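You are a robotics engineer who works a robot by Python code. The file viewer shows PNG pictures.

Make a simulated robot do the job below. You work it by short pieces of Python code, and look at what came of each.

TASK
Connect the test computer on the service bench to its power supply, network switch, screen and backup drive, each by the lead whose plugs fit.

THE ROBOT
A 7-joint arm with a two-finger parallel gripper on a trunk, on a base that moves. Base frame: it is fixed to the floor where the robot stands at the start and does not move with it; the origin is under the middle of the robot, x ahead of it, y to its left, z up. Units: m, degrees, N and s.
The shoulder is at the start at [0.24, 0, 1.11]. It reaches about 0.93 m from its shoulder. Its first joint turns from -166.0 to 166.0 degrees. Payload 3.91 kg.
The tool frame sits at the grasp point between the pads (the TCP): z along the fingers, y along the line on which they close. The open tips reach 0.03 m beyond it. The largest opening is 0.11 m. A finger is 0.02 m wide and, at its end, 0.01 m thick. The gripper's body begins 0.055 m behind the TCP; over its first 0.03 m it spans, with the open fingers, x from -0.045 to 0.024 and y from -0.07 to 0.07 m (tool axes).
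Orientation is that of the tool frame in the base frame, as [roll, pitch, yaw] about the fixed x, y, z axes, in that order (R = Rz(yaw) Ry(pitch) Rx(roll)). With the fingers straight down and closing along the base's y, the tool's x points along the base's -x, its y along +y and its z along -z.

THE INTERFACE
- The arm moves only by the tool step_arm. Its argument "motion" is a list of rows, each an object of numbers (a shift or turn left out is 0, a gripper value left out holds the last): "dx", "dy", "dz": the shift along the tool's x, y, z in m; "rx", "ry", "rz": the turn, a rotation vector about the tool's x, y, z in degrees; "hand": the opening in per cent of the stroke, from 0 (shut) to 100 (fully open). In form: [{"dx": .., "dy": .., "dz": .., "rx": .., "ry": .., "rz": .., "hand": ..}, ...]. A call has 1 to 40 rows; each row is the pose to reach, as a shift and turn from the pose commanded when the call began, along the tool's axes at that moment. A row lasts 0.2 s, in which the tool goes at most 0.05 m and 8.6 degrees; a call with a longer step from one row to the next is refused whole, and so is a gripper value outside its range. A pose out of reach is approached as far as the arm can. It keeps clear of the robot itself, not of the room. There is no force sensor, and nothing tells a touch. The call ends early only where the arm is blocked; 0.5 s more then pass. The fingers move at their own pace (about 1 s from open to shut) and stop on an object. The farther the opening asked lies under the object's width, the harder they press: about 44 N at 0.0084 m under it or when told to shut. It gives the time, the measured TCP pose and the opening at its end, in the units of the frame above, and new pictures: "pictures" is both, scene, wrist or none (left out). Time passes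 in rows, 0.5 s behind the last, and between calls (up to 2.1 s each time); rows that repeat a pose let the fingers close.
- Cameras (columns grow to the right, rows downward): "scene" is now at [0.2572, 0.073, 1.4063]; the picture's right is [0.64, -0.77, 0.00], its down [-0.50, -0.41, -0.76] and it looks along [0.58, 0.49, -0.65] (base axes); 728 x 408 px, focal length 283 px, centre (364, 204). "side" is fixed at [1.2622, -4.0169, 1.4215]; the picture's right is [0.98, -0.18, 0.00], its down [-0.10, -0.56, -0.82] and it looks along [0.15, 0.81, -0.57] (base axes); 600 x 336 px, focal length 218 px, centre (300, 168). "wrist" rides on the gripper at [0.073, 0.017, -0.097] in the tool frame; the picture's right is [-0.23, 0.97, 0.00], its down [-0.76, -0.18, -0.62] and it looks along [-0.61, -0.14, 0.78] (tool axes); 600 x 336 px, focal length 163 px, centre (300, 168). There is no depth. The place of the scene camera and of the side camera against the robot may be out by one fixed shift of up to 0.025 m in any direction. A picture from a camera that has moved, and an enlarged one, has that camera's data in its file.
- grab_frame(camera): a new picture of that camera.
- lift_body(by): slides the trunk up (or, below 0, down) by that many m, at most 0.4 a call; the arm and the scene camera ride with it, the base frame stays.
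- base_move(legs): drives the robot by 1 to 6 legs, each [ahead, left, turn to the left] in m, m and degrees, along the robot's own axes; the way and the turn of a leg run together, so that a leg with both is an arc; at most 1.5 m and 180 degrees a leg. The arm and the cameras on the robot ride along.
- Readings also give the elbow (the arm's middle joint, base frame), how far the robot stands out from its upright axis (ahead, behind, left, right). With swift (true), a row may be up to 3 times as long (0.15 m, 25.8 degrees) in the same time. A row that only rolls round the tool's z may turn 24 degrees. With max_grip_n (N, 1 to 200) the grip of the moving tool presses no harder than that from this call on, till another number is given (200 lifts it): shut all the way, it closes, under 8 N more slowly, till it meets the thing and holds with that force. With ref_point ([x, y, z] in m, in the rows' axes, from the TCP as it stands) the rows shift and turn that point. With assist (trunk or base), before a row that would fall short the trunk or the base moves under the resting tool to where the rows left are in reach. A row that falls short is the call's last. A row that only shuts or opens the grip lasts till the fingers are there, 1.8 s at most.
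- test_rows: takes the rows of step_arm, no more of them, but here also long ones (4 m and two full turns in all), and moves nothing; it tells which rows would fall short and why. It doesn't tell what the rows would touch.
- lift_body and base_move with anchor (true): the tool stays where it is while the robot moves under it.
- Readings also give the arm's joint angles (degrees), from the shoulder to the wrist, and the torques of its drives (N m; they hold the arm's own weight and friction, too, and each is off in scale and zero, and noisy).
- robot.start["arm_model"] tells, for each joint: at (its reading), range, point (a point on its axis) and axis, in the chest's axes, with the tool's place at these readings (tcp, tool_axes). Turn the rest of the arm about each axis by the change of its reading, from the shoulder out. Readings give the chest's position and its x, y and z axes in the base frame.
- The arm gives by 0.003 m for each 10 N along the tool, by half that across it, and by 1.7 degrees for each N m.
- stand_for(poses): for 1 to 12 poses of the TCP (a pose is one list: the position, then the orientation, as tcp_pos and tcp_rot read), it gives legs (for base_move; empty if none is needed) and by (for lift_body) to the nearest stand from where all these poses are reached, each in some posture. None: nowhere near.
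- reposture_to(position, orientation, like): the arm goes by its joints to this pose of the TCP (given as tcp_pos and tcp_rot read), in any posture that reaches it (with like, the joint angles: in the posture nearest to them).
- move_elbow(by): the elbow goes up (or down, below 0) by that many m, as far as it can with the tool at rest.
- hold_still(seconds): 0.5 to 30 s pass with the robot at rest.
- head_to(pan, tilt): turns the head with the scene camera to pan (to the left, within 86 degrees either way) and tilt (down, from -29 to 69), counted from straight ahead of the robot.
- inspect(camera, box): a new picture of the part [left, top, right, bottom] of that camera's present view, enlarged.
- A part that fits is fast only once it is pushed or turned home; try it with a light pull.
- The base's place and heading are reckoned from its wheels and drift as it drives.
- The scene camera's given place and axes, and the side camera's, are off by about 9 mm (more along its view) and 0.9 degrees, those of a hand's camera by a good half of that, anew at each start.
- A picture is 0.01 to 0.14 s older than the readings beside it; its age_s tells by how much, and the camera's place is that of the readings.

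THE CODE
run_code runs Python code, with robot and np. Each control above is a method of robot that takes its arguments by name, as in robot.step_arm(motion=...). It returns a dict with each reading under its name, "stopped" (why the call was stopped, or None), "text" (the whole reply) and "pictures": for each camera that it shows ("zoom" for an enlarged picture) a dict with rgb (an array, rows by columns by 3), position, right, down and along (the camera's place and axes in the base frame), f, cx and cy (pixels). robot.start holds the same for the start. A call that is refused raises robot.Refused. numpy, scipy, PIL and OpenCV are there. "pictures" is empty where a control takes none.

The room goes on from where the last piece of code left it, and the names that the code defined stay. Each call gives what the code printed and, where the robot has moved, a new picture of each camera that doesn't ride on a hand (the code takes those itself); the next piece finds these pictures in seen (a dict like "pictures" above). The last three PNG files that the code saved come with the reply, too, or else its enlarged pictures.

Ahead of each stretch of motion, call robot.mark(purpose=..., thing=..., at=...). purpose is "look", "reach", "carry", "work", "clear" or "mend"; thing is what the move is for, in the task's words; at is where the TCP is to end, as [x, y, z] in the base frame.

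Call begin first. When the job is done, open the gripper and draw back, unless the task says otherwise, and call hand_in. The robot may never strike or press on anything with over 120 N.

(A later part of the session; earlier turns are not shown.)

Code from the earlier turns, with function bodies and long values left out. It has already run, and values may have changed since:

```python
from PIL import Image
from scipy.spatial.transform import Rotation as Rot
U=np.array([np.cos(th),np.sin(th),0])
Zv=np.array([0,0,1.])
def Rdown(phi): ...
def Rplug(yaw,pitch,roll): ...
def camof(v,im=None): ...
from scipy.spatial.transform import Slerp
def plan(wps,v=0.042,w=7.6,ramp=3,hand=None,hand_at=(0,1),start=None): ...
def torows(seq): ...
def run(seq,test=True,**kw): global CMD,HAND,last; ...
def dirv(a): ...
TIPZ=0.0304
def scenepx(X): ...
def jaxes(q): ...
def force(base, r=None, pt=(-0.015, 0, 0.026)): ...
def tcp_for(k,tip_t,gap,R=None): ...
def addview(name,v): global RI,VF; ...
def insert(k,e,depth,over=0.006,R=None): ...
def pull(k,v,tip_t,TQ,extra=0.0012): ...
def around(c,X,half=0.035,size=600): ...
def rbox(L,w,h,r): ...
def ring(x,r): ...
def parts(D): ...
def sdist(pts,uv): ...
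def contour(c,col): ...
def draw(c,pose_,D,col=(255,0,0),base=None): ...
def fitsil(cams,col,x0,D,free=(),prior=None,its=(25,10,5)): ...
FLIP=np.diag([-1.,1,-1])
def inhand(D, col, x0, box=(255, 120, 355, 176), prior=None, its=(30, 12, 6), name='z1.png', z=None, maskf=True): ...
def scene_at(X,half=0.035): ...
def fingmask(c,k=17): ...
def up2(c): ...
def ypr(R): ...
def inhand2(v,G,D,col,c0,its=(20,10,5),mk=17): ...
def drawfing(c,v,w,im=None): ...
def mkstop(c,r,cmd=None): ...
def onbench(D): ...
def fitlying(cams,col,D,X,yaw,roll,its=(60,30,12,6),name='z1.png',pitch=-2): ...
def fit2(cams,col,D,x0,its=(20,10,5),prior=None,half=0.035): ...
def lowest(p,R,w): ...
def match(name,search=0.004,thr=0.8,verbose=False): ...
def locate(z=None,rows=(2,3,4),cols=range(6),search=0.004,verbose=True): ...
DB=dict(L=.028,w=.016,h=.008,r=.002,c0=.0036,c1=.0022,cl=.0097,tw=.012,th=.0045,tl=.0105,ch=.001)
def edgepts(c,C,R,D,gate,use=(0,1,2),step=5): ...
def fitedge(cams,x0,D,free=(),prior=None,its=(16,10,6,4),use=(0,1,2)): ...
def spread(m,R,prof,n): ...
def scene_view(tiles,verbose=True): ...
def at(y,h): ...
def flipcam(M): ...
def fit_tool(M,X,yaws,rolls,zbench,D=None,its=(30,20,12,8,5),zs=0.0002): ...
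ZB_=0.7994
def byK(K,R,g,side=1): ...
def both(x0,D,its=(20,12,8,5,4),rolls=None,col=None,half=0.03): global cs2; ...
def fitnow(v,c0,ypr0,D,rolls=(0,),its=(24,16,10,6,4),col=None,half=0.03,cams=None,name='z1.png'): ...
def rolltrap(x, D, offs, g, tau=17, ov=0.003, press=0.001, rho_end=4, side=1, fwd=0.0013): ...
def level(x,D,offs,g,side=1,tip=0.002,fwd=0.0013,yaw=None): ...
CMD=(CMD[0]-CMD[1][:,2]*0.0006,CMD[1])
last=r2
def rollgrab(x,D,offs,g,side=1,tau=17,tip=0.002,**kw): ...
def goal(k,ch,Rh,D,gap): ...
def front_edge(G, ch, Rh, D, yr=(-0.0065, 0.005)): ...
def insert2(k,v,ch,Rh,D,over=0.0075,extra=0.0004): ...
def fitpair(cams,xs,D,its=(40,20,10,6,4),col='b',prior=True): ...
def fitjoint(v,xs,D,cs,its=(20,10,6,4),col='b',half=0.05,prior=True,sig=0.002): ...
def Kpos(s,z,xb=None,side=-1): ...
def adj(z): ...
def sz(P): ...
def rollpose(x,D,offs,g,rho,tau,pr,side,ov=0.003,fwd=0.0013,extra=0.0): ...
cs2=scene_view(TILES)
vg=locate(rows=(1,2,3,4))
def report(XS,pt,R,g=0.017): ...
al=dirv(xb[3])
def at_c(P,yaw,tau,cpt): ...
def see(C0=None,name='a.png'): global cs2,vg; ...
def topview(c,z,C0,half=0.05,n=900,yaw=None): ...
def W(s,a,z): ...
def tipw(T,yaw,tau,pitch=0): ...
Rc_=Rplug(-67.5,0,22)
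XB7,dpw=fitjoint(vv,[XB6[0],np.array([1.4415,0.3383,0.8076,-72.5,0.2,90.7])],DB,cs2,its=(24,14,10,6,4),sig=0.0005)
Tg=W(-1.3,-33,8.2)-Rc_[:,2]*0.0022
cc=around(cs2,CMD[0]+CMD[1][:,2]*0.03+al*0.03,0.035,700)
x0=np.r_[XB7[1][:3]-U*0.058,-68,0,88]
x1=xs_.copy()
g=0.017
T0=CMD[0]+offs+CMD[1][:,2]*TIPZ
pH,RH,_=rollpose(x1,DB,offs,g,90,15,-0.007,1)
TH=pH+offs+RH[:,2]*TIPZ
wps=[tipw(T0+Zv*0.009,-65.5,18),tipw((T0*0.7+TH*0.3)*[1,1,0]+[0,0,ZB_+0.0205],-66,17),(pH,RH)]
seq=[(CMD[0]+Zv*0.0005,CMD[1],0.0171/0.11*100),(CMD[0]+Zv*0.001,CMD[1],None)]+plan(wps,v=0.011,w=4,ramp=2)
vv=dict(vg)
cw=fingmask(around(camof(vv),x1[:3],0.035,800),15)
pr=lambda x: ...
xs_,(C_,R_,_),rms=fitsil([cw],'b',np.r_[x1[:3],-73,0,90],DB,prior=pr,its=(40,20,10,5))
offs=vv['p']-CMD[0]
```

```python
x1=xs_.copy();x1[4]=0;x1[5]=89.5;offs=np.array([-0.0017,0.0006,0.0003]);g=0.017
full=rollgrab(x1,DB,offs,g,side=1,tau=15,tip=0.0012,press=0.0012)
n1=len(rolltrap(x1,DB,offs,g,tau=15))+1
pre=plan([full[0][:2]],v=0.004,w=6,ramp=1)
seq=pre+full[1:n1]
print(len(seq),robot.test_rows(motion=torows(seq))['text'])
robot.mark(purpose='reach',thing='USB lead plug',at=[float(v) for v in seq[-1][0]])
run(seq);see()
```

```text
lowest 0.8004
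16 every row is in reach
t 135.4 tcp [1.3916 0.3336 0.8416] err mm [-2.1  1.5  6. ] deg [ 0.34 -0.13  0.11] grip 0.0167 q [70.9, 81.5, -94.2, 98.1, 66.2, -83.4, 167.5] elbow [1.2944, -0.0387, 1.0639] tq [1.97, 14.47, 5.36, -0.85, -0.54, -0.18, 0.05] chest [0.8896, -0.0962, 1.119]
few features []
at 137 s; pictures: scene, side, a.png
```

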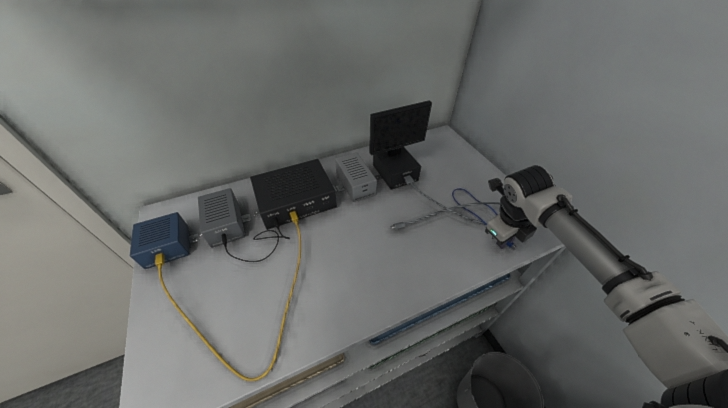

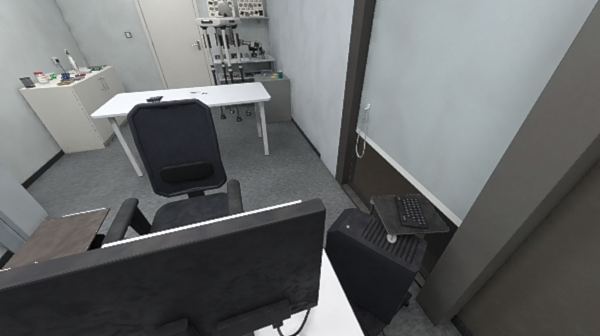

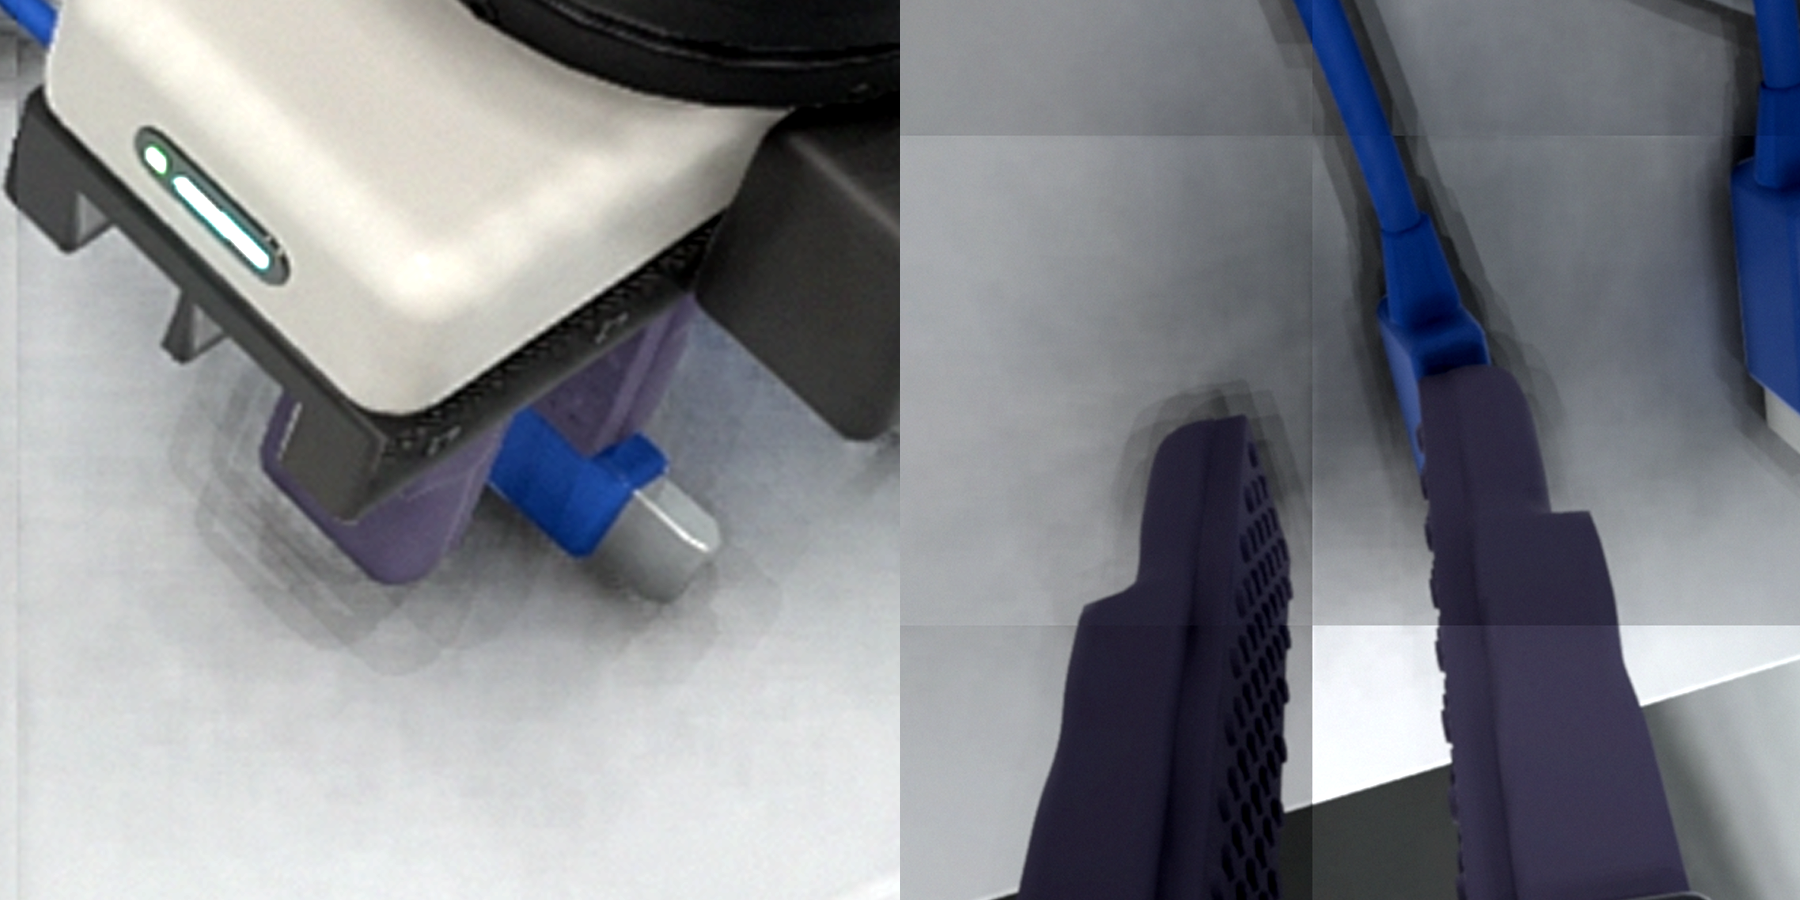

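```python
Pn=vg['p']+np.array([-0.0018,0.0002,0.0002]);Ln=Pn+vg['R']@[0,0.0085,TIPZ];print('L edge',Ln,Ln[2]-ZB_,vg['raw']-CMD[0])
vv=dict(vg);vv['p']=Pn
Cg=Ln+dirv(-78+90)*0.004;Cg[2]=0.8075
XB8,dpw=fitjoint(vv,[np.r_[Cg,-75,0,90]],DB,cs2,its=(30,20,10,6,4),sig=0.0007);print(XB8)
x1=XB8[0].copy();print('L edge rel',(Ln+dpw-x1[:3])@np.stack([dirv(x1[3]+90),dirv(x1[3]),Zv]).T*1e3+[0,0,8],'force',force(np.array([0.0,16.65,9.64,1.37,-0.24,0.22,-0.01])))
```

```text
L edge [1.405  0.3374 0.8149] 0.015501496882931787 [[-0.0021  0.0015  0.006 ]
 [-0.0034  0.0017  0.0065]]
rms 1.1393306316063778 dp mm [ 0.632  -1.7269 -1.0511]
[[  1.4103   0.3365   0.8079 -76.8306  -1.8072  88.8469]]
L edge rel [-4.78   -0.2878 13.9324] force [  3.8  -2.3 -10. ]
at 137 s; pictures: z1.png
```

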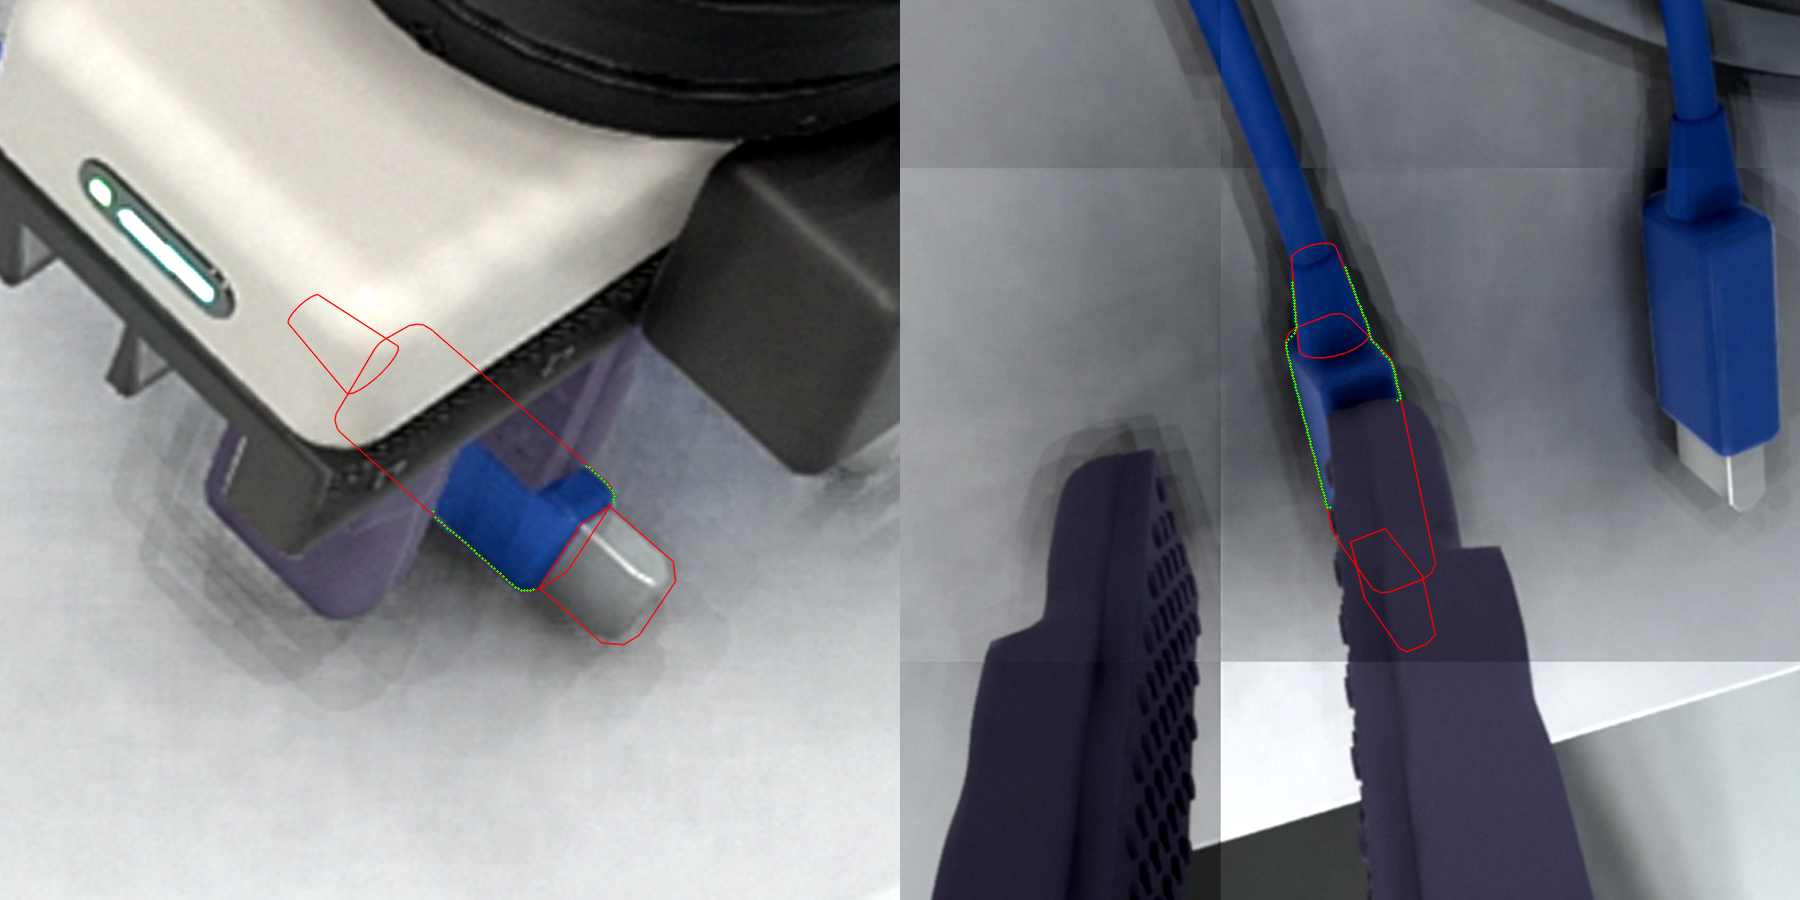

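```python
offs=np.array([-0.0014,0.0002,0.0003]);x1=np.array([1.4101,0.3372,0.8075,-77,0,-90.])
def rollpose2(x,D,offs,g,rho,tau,pr,side,ov=0.0025,fwd=0.0013,extra=0.0,fw=0.009):
    # like rollpose, for any tilt: the fingertip's end face rests on whatever it meets first
    w,h=D['w'],D['h'];yaw=x[3];Rp=Rplug(yaw,0,x[5]);lat=dirv(yaw+90)*side
    piv=x[:3]+Rp@np.array([0,-side*w/2,-h/2])-dirv(yaw)*fwd;piv[2]=ZB_
    R=Rplug(yaw,0,side*tau)@FLIP;t=np.radians(tau);r=np.radians(rho);th=90-rho
    A=np.array([w*np.cos(r)-h*np.sin(r),w*np.sin(r)+h*np.cos(r)]);e=np.array([np.cos(t),np.sin(t)])
    if rho<=tau: K=A-ov*np.array([np.cos(r),np.sin(r)])
    elif tau<-th: K=A+min(h,fw-ov)*np.array([np.sin(r),-np.cos(r)])-min(h+ov,fw)*e
    else: K=A-ov*e
    return (byK(piv+lat*(K[0]+extra)+Zv*(K[1]-pr),R,g,side)-offs,R,None)
pH,RH,_=rollpose2(x1,DB,offs,g,90,-14,-0.003,-1)
p1=Pn-offs
wps=[(p1+Zv*0.002,CMD[1]),(p1+Zv*0.0095+dirv(13)*0.002,CMD[1]),((p1+pH)/2*[1,1,0]+[0,0,pH[2]+0.001],RH),(pH,RH)]
seq=plan(wps,v=0.007,w=4,ramp=1)
def rel1(P): return np.round((P-x1[:3])@np.stack([dirv(x1[3]+90),dirv(x1[3]),Zv]).T*1e3+[0,0,8],1)
for p,R,h in seq: print([rel1(p+offs+R@[0,y,TIPZ]) for y in (-0.0185,-0.0085,0.0085)])
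robot.mark(purpose='mend',thing='USB lead plug',at=[float(v) for v in pH])
run(seq);see(x1[:3])
vv=dict(vg);vv['p']=vg['p']+np.array([-0.0016,0.0002,0.0003])
XB8,dpw=fitjoint(vv,[x1],DB,cs2,its=(30,20,10,6,4),sig=0.0004);print(XB8,vv['p']+dpw-CMD[0])
```

```text
[array([-30.9,  -1.2,   7.6]), array([-21.2,  -1. ,  10.2]), array([-4.8, -0.8, 14.6])]
[array([-30.7,  -1.7,  13.7]), array([-21.1,  -1.6,  16.3]), array([-4.7, -1.3, 20.7])]
[array([-27.7,  -1.6,  18.5]), array([-18. ,  -1.5,  21. ]), array([-1.6, -1.3, 25.4])]
[array([-21.8,  -1.5,  19.4]), array([-12.2,  -1.4,  21.9]), array([ 4.3, -1.3, 26.1])]
[array([-15.8,  -1.4,  19.6]), array([-6.1, -1.4, 22.1]), array([10.4, -1.4, 26.2])]
[array([-9.6, -1.3, 19.4]), array([ 0.1, -1.3, 21.8]), array([16.6, -1.3, 25.9])]
[array([-3.5, -1.3, 18.7]), array([ 6.2, -1.3, 21.1]), array([22.7, -1.3, 25.2])]
t 138.9 tcp [1.4183 0.3402 0.8518] err mm [ 0.1  0.3 -0. ] deg [-0.12  0.08 -0.2 ] grip 0.0168 q [68.8, 82.7, -92.6, 91.7, 69.4, -83.3, 162.1] elbow [1.2954, -0.0239, 1.0723] tq [-0.01, 18.37, 9.95, 1.1, -0.21, 0.21, -0.02] chest [0.8904, -0.0954, 1.1169]
few features []
rms 1.2452631911755359 dp mm [ 0.4417 -1.6703 -0.104 ]
[[  1.4108   0.3365   0.8076 -76.4694  -0.4122 -89.9809]] [-0.0014 -0.0009  0.0004]
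at 139 s; pictures: scene, side, a.png, z1.png
```

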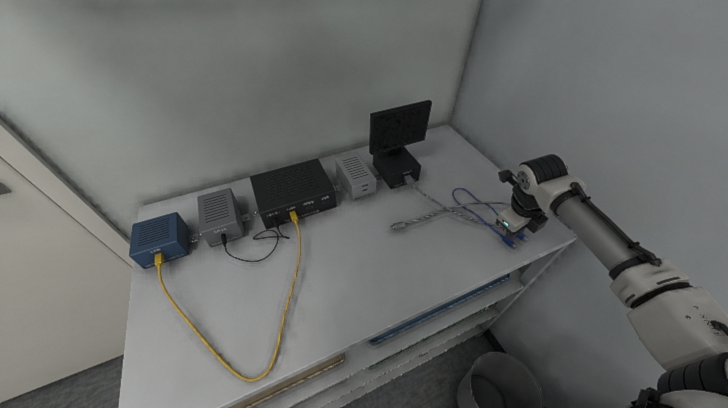

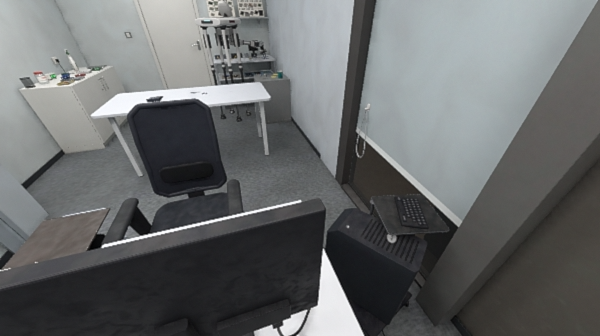

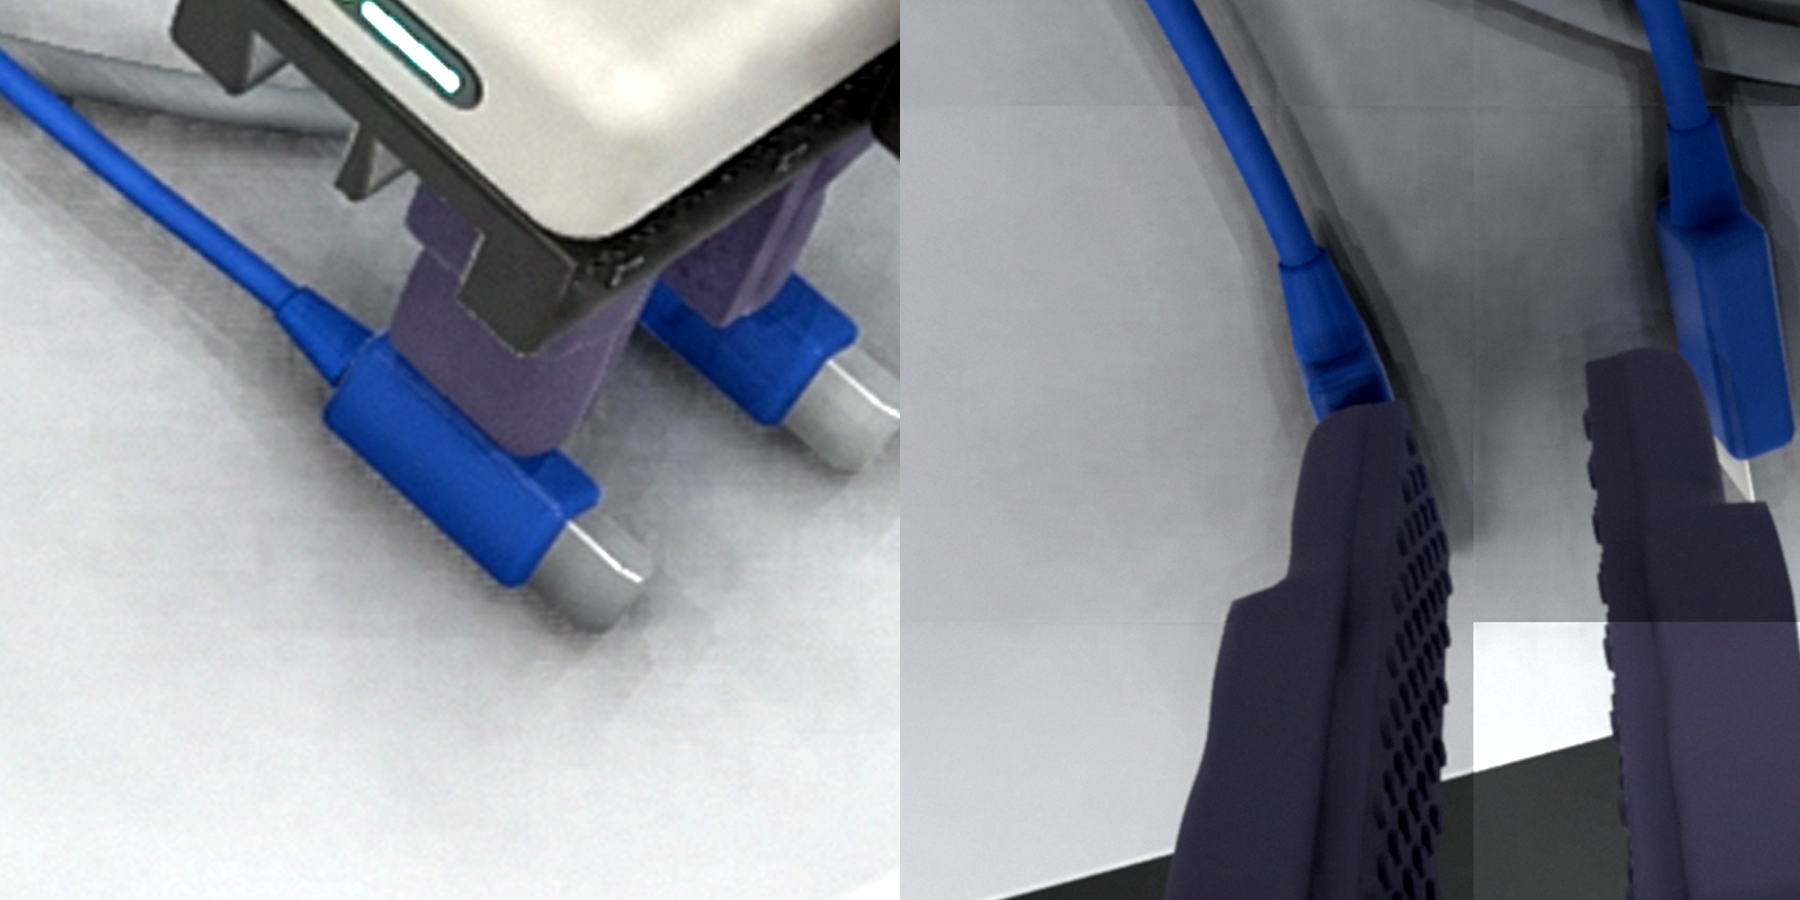

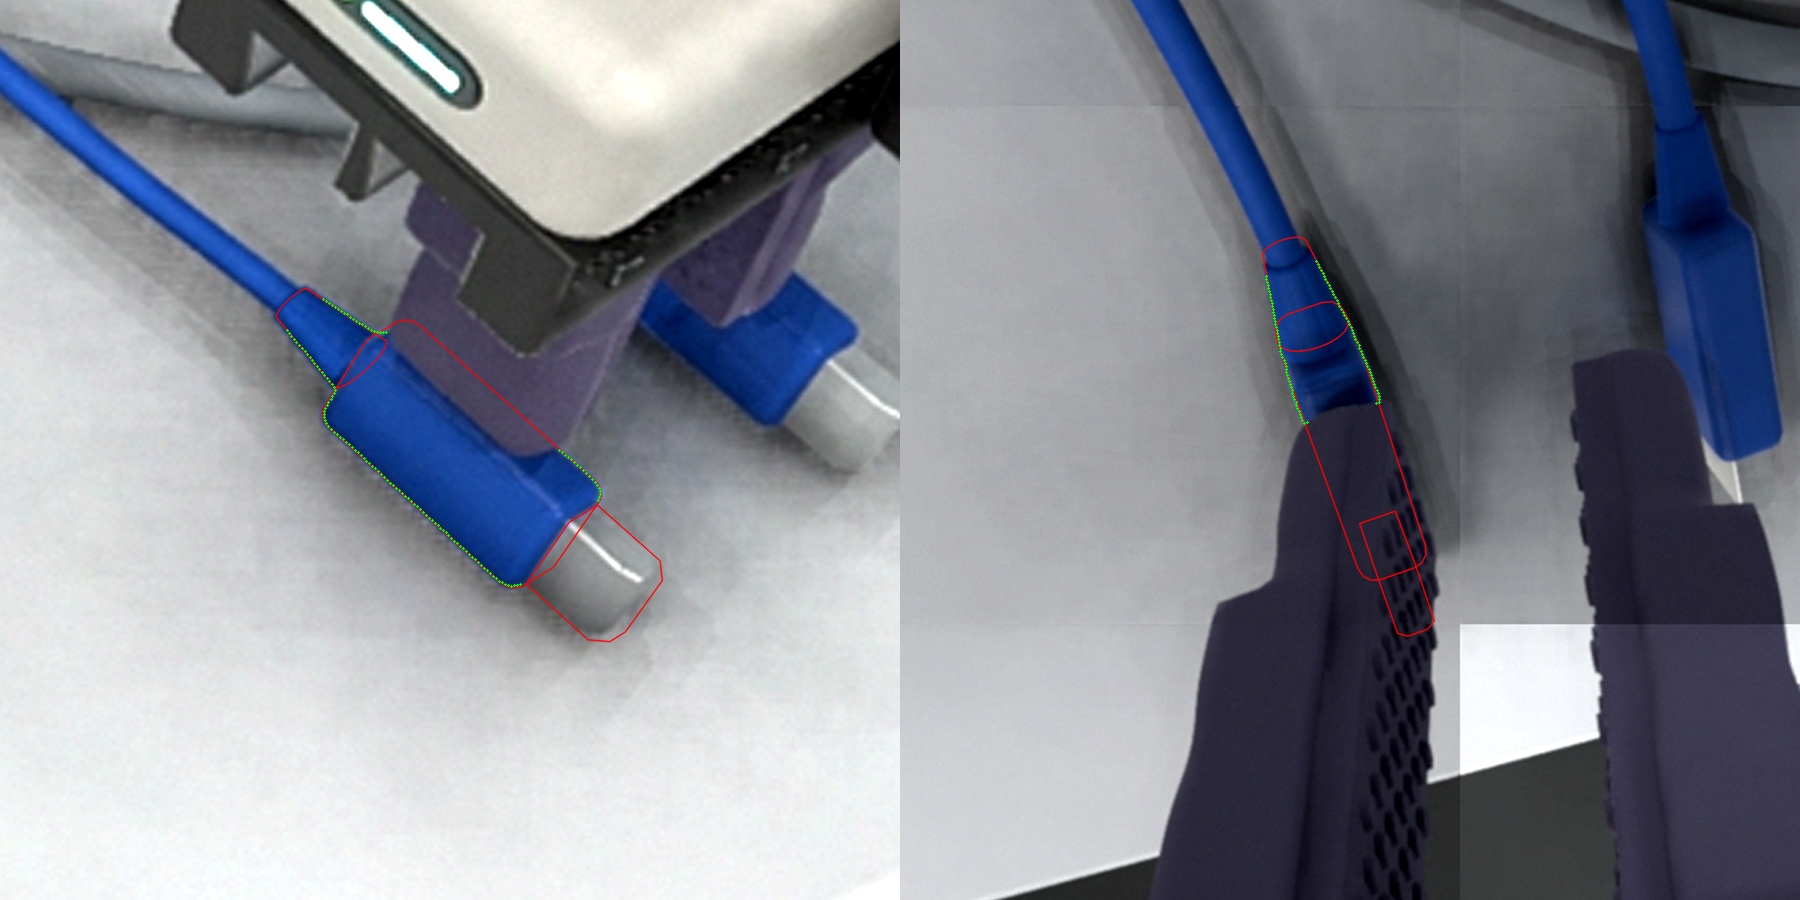

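```python
x1=np.array([1.4108,0.3365,0.8075,-76.5,0,-90.]);offs=np.array([-0.0014,-0.0009,0.0004])
sched=[(90,-14,0.0),(90,-14,0.0015),(83,-14,0.0015),(75,-14,0.0015),(66,-9,0.0014),(57,-3,0.0012)]
seq=[rollpose2(x1,DB,offs,g,r,t,p,-1) for r,t,p in sched]
for p,R,h in seq: print([rel1(p+offs+R@[0,y,TIPZ]) for y in (-0.0185,-0.0085,0.0085)])
robot.mark(purpose='reach',thing='USB lead plug',at=[float(v) for v in seq[-1][0]])
run(seq);see(x1[:3])
```

```text
[array([-3.5, -1.3, 15.7]), array([ 6.2, -1.3, 18.1]), array([22.7, -1.3, 22.2])]
[array([-3.5, -1.3, 14.2]), array([ 6.2, -1.3, 16.6]), array([22.7, -1.3, 20.7])]
[array([-5.4, -1.3, 14.2]), array([ 4.3, -1.3, 16.6]), array([20.8, -1.3, 20.8])]
[array([-7.7, -1.3, 14.1]), array([ 2. , -1.3, 16.5]), array([18.5, -1.3, 20.6])]
[array([-10.6,  -1.3,  15.2]), array([-0.7, -1.3, 16.8]), array([16.1, -1.3, 19.4])]
[array([-13.5,  -1.3,  16.1]), array([-3.5, -1.3, 16.6]), array([13.5, -1.3, 17.5])]
t 140.4 tcp [1.4158 0.3385 0.8477] err mm [ 0.6 -1.   1.2] deg [0.39 0.09 0.3 ] grip 0.0168 q [66.4, 81.1, -89.6, 83.7, 78.6, -87.8, 154.3] elbow [1.2955, -0.0091, 1.0636] tq [-0.79, 17.78, 8.43, 1.48, 0.11, 0.16, 0.0] chest [0.8904, -0.0955, 1.1169]
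few features []
at 140 s; pictures: scene, side, a.png
```

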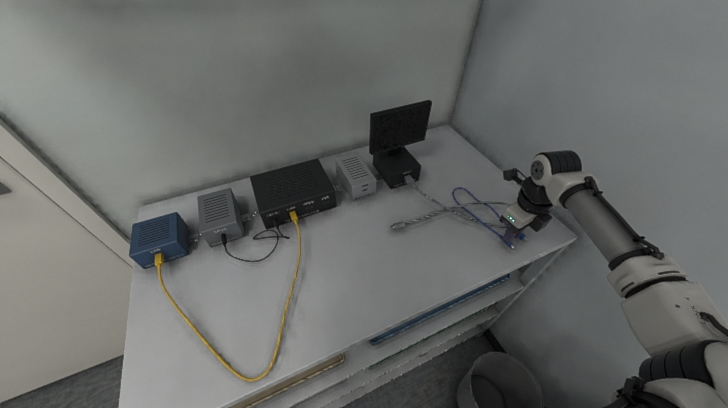

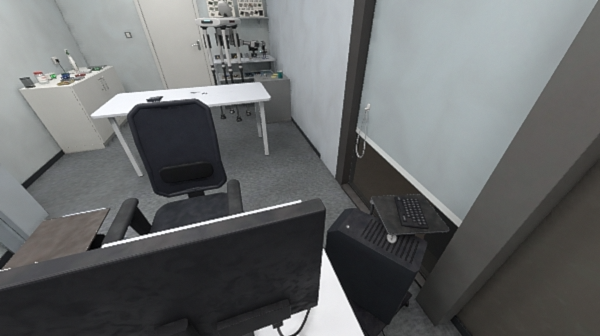

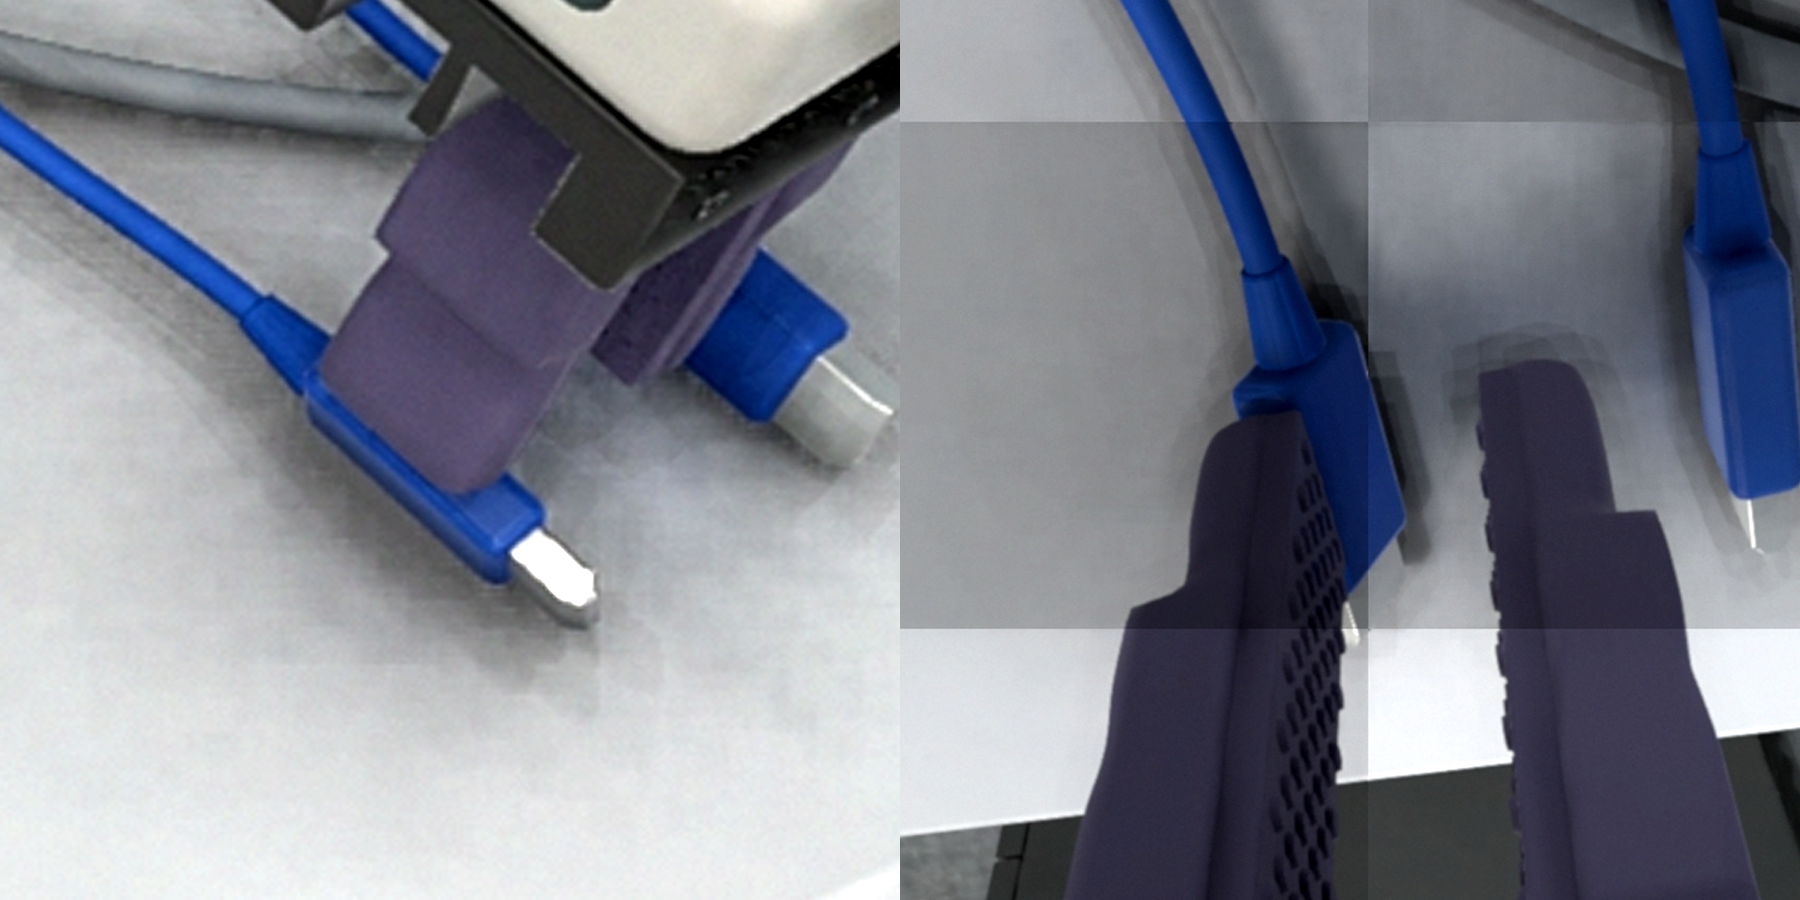

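```python
vv=dict(vg);vv['p']=vg['p']+np.array([-0.0012,-0.0012,0.0003])
XB9,dpw=fitjoint(vv,[np.r_[x1[:3]-dirv(13.5)*0.005+Zv*0.0008,-76.5,0,-58]],DB,cs2,its=(20,10,6,4),sig=0.0004);print(XB9,vv['p']+dpw-CMD[0])
A_=XB9[0,:3]+Rplug(*XB9[0,3:])@[0,-0.008,0.004];K_=vv['p']+dpw+vg['R']@[0,-0.0085,TIPZ];print('corner',rel1(A_),'K',rel1(K_))
ov_now=(rel1(K_)-rel1(A_))[0]
if 1.0<ov_now<4.5 and abs(XB9[0,3]+76.5)<3:
    sched=[(48,3,0.001),(38,9,0.0007),(27,14,0.0004),(16,15,0.0002),(9,15,0.0),(4,15,0.0)]
    seq=[rollpose2(x1,DB,offs,g,r,t,p,-1) for r,t,p in sched]
    seq+=[rollpose2(x1,DB,offs,g,4,15,-0.0004*a,-1,extra=0.0055*a) for a in (0.25,0.5,0.75,1)]
    for p,R,h in seq: print([rel1(p+offs+R@[0,y,TIPZ]) for y in (-0.0085,0.0085,0.0185)])
    run(seq);see(x1[:3]-dirv(13.5)*0.012)
```

```text
rms 1.2993319190930797 dp mm [ 0.1426  1.6912 -0.3599]
[[  1.4069   0.3359   0.8077 -75.793    0.1651 -58.6726]] [-0.0012  0.      0.0008]
corner [-4.7 -0.3 17.1] K [-3.1 -2.3 17. ]
[array([-6.3, -1.3, 16. ]), array([10.7, -1.3, 15.1]), array([20.7, -1.3, 14.6])]
[array([-9.2, -1.3, 15. ]), array([ 7.6, -1.3, 12.3]), array([17.5, -1.3, 10.7])]
[array([-12.2,  -1.3,  13.3]), array([ 4.3, -1.3,  9.2]), array([14. , -1.3,  6.8])]
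[array([-14.8,  -1.3,  11.2]), array([ 1.7, -1.3,  6.8]), array([11.3, -1.3,  4.2])]
[array([-16.1,  -1.3,   9.9]), array([ 0.3, -1.3,  5.5]), array([10. , -1.3,  2.9])]
[array([-16.9,  -1.3,   8.8]), array([-0.5, -1.3,  4.4]), array([ 9.2, -1.3,  1.8])]
[array([-18.3,  -1.3,   8.9]), array([-1.9, -1.3,  4.5]), array([ 7.8, -1.3,  1.9])]
[array([-19.7,  -1.3,   9. ]), array([-3.2, -1.3,  4.6]), array([ 6.4, -1.3,  2. ])]
[array([-21. ,  -1.3,   9.1]), array([-4.6, -1.3,  4.7]), array([ 5. , -1.3,  2.1])]
[array([-22.4,  -1.3,   9.2]), array([-6. , -1.3,  4.8]), array([ 3.7, -1.3,  2.2])]
t 142.6 tcp [1.4058 0.3376 0.835 ] err mm [ 0.1  0.4 -0.5] deg [-0.14  0.17  0.2 ] grip 0.0168 q [60.3, 79.4, -87.7, 68.0, 91.6, -97.0, 145.2] elbow [1.2912, 0.0296, 1.0516] tq [0.52, 20.66, 8.46, 1.67, 0.32, -0.07, 0.03] chest [0.8893, -0.0957, 1.1155]
few features []
at 143 s; pictures: scene, side, z1.png, a.png
```

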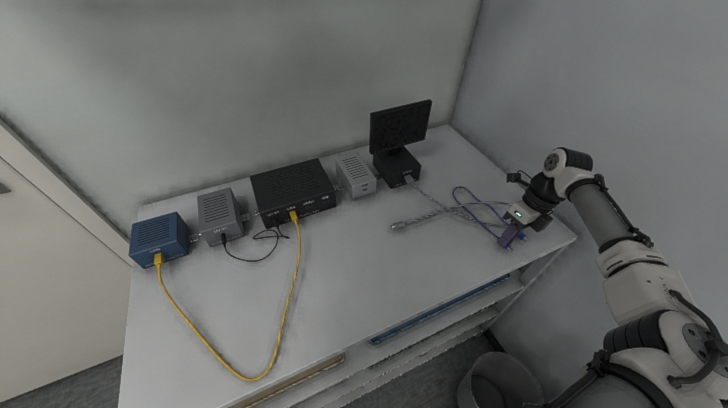

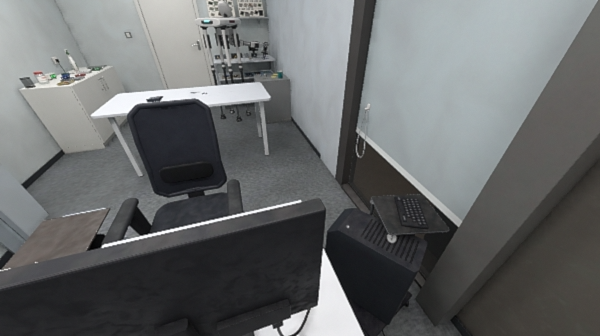

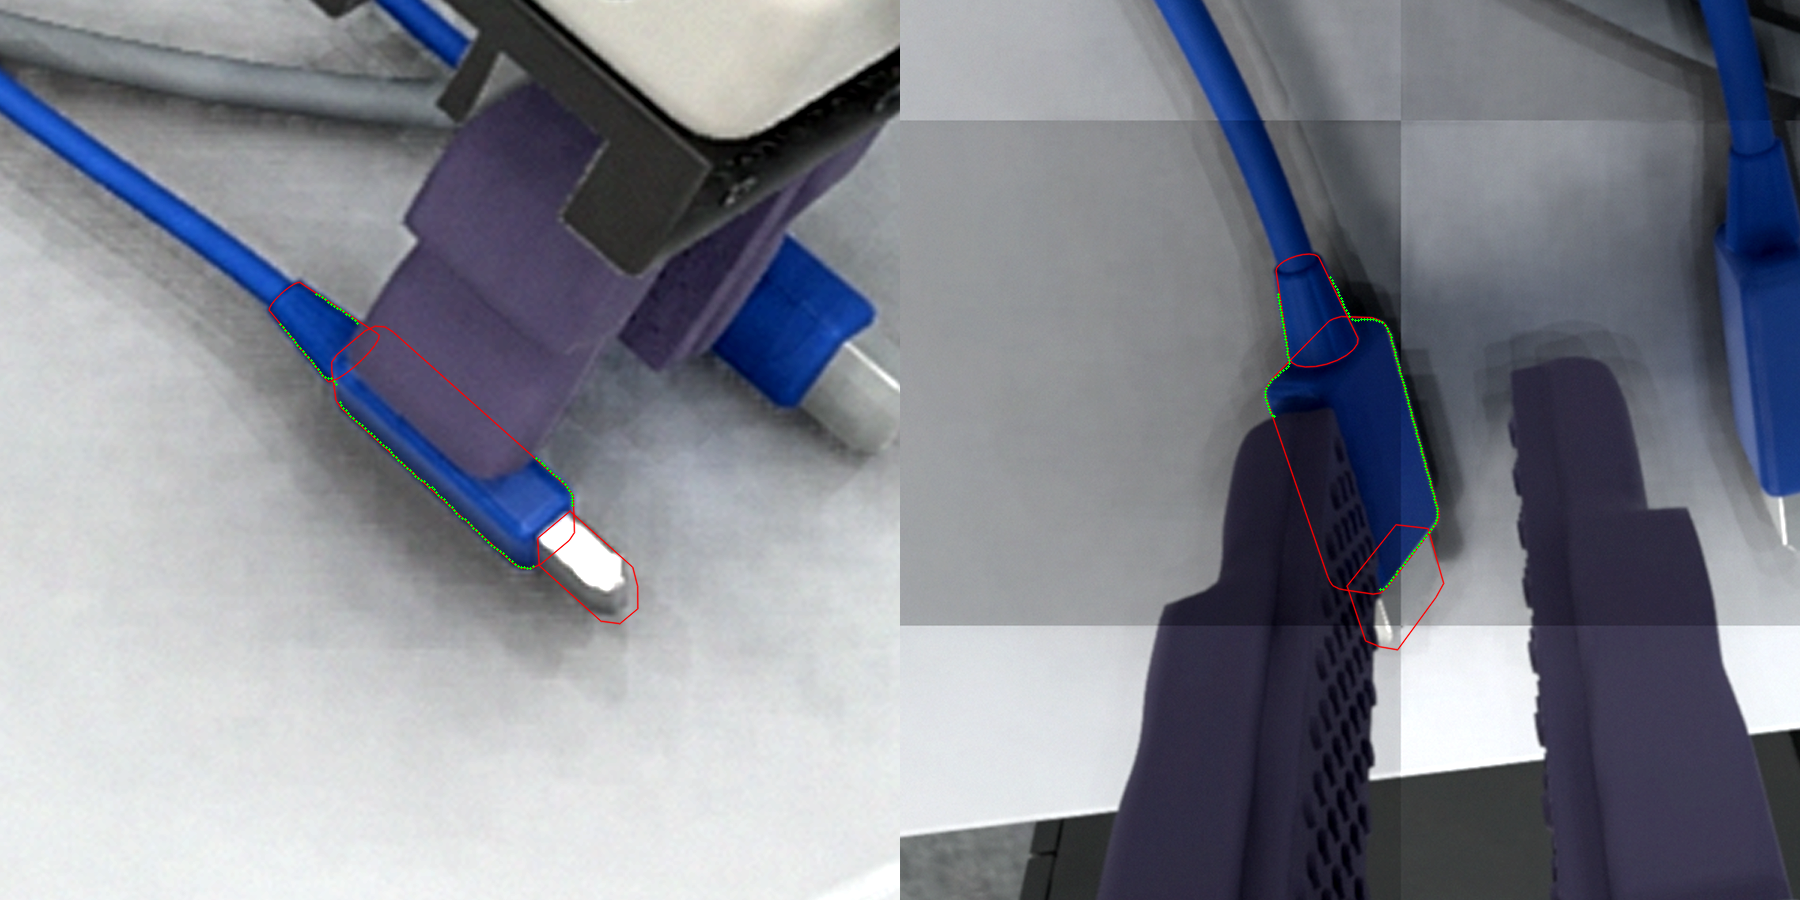

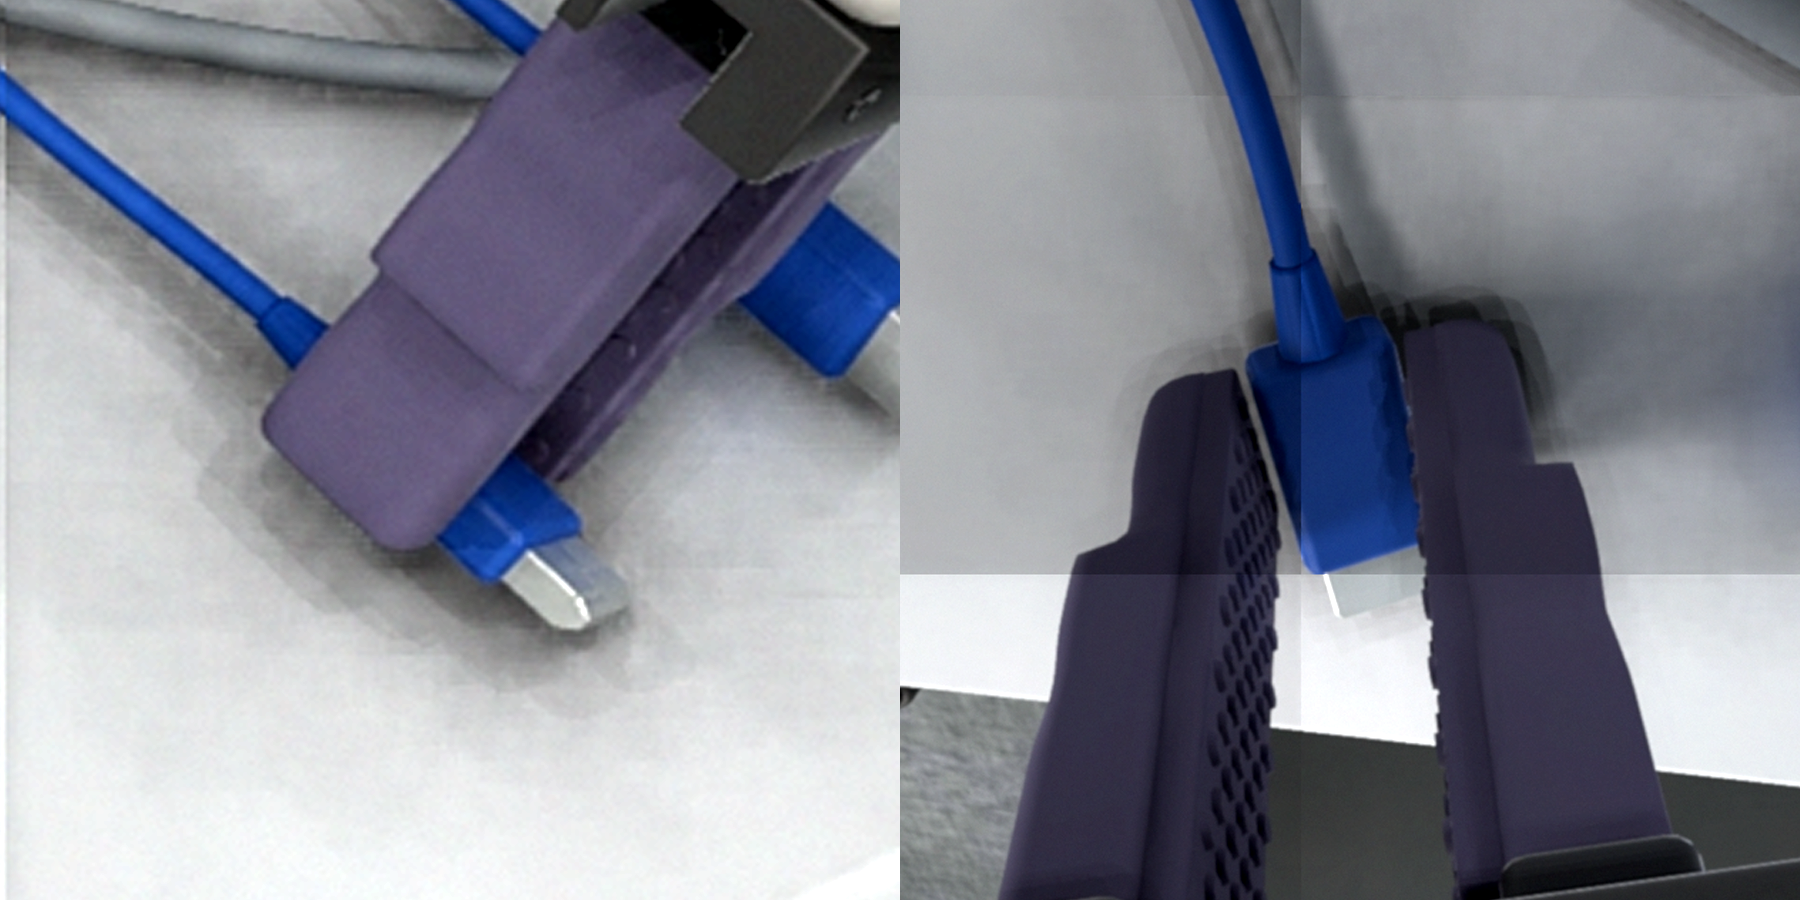

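```python
def levelshut(yaw,offs,side,tip=0.0012):
    p,R=CMD;t0=p+R[:,2]*TIPZ;Rv=Rdown(yaw);t1=t0+dirv(yaw+90)*side*0.0005;t1[2]=ZB_+tip-offs[2]
    sl=Slerp([0,1],Rot.from_matrix([R,Rv]));seq=[]
    for a in (0.15,0.38,0.62,0.85,1.0):
        Ra=sl(a).as_matrix();seq.append((t0+(t1-t0)*a-Ra[:,2]*TIPZ,Ra,0. if a==1 else None))
    seq+=[(seq[-1][0]+[0,0,-0.0001*k],Rv,0.) for k in (1,2)]
    print([round(float(lowest(p+offs,R,0.017)-ZB_)*1e3,1) for p,R,h in seq]);return seq
seq=levelshut(-76.5,offs,-1)
robot.mark(purpose='reach',thing='USB lead plug',at=[float(v) for v in seq[-1][0]])
run(seq);see()
vv=dict(vg);vv['p']=vg['p']+np.array([-0.0012,-0.0004,0.0003])
xq,chB,RhB=fitnow(vv,(0.001,0,-0.027),(0,0),DB,rolls=(-5,),col='b')
```

```text
[2.2, 1.9, 1.6, 1.4, 1.2, 1.1, 1.0]
t 144.1 tcp [1.3976 0.335  0.829 ] err mm [-0.  -0.2 -1.4] deg [-0.14  0.17 -0.  ] grip 0.015 q [66.7, 79.9, -91.3, 84.5, 80.3, -87.9, 155.2] elbow [1.2947, -0.0102, 1.0566] tq [-0.15, 19.47, 9.47, 1.36, 0.16, 0.09, -0.01] chest [0.89, -0.0958, 1.1202]
few features []
world [  1.3966   0.333    0.8047 -76.1013   1.7653  -4.9562] rms 1.26 
in tool [  1.88   0.16 -25.41] [ 0.3  1.8 -4.7]
at 144 s; pictures: scene, side, a.png, z1.png
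```

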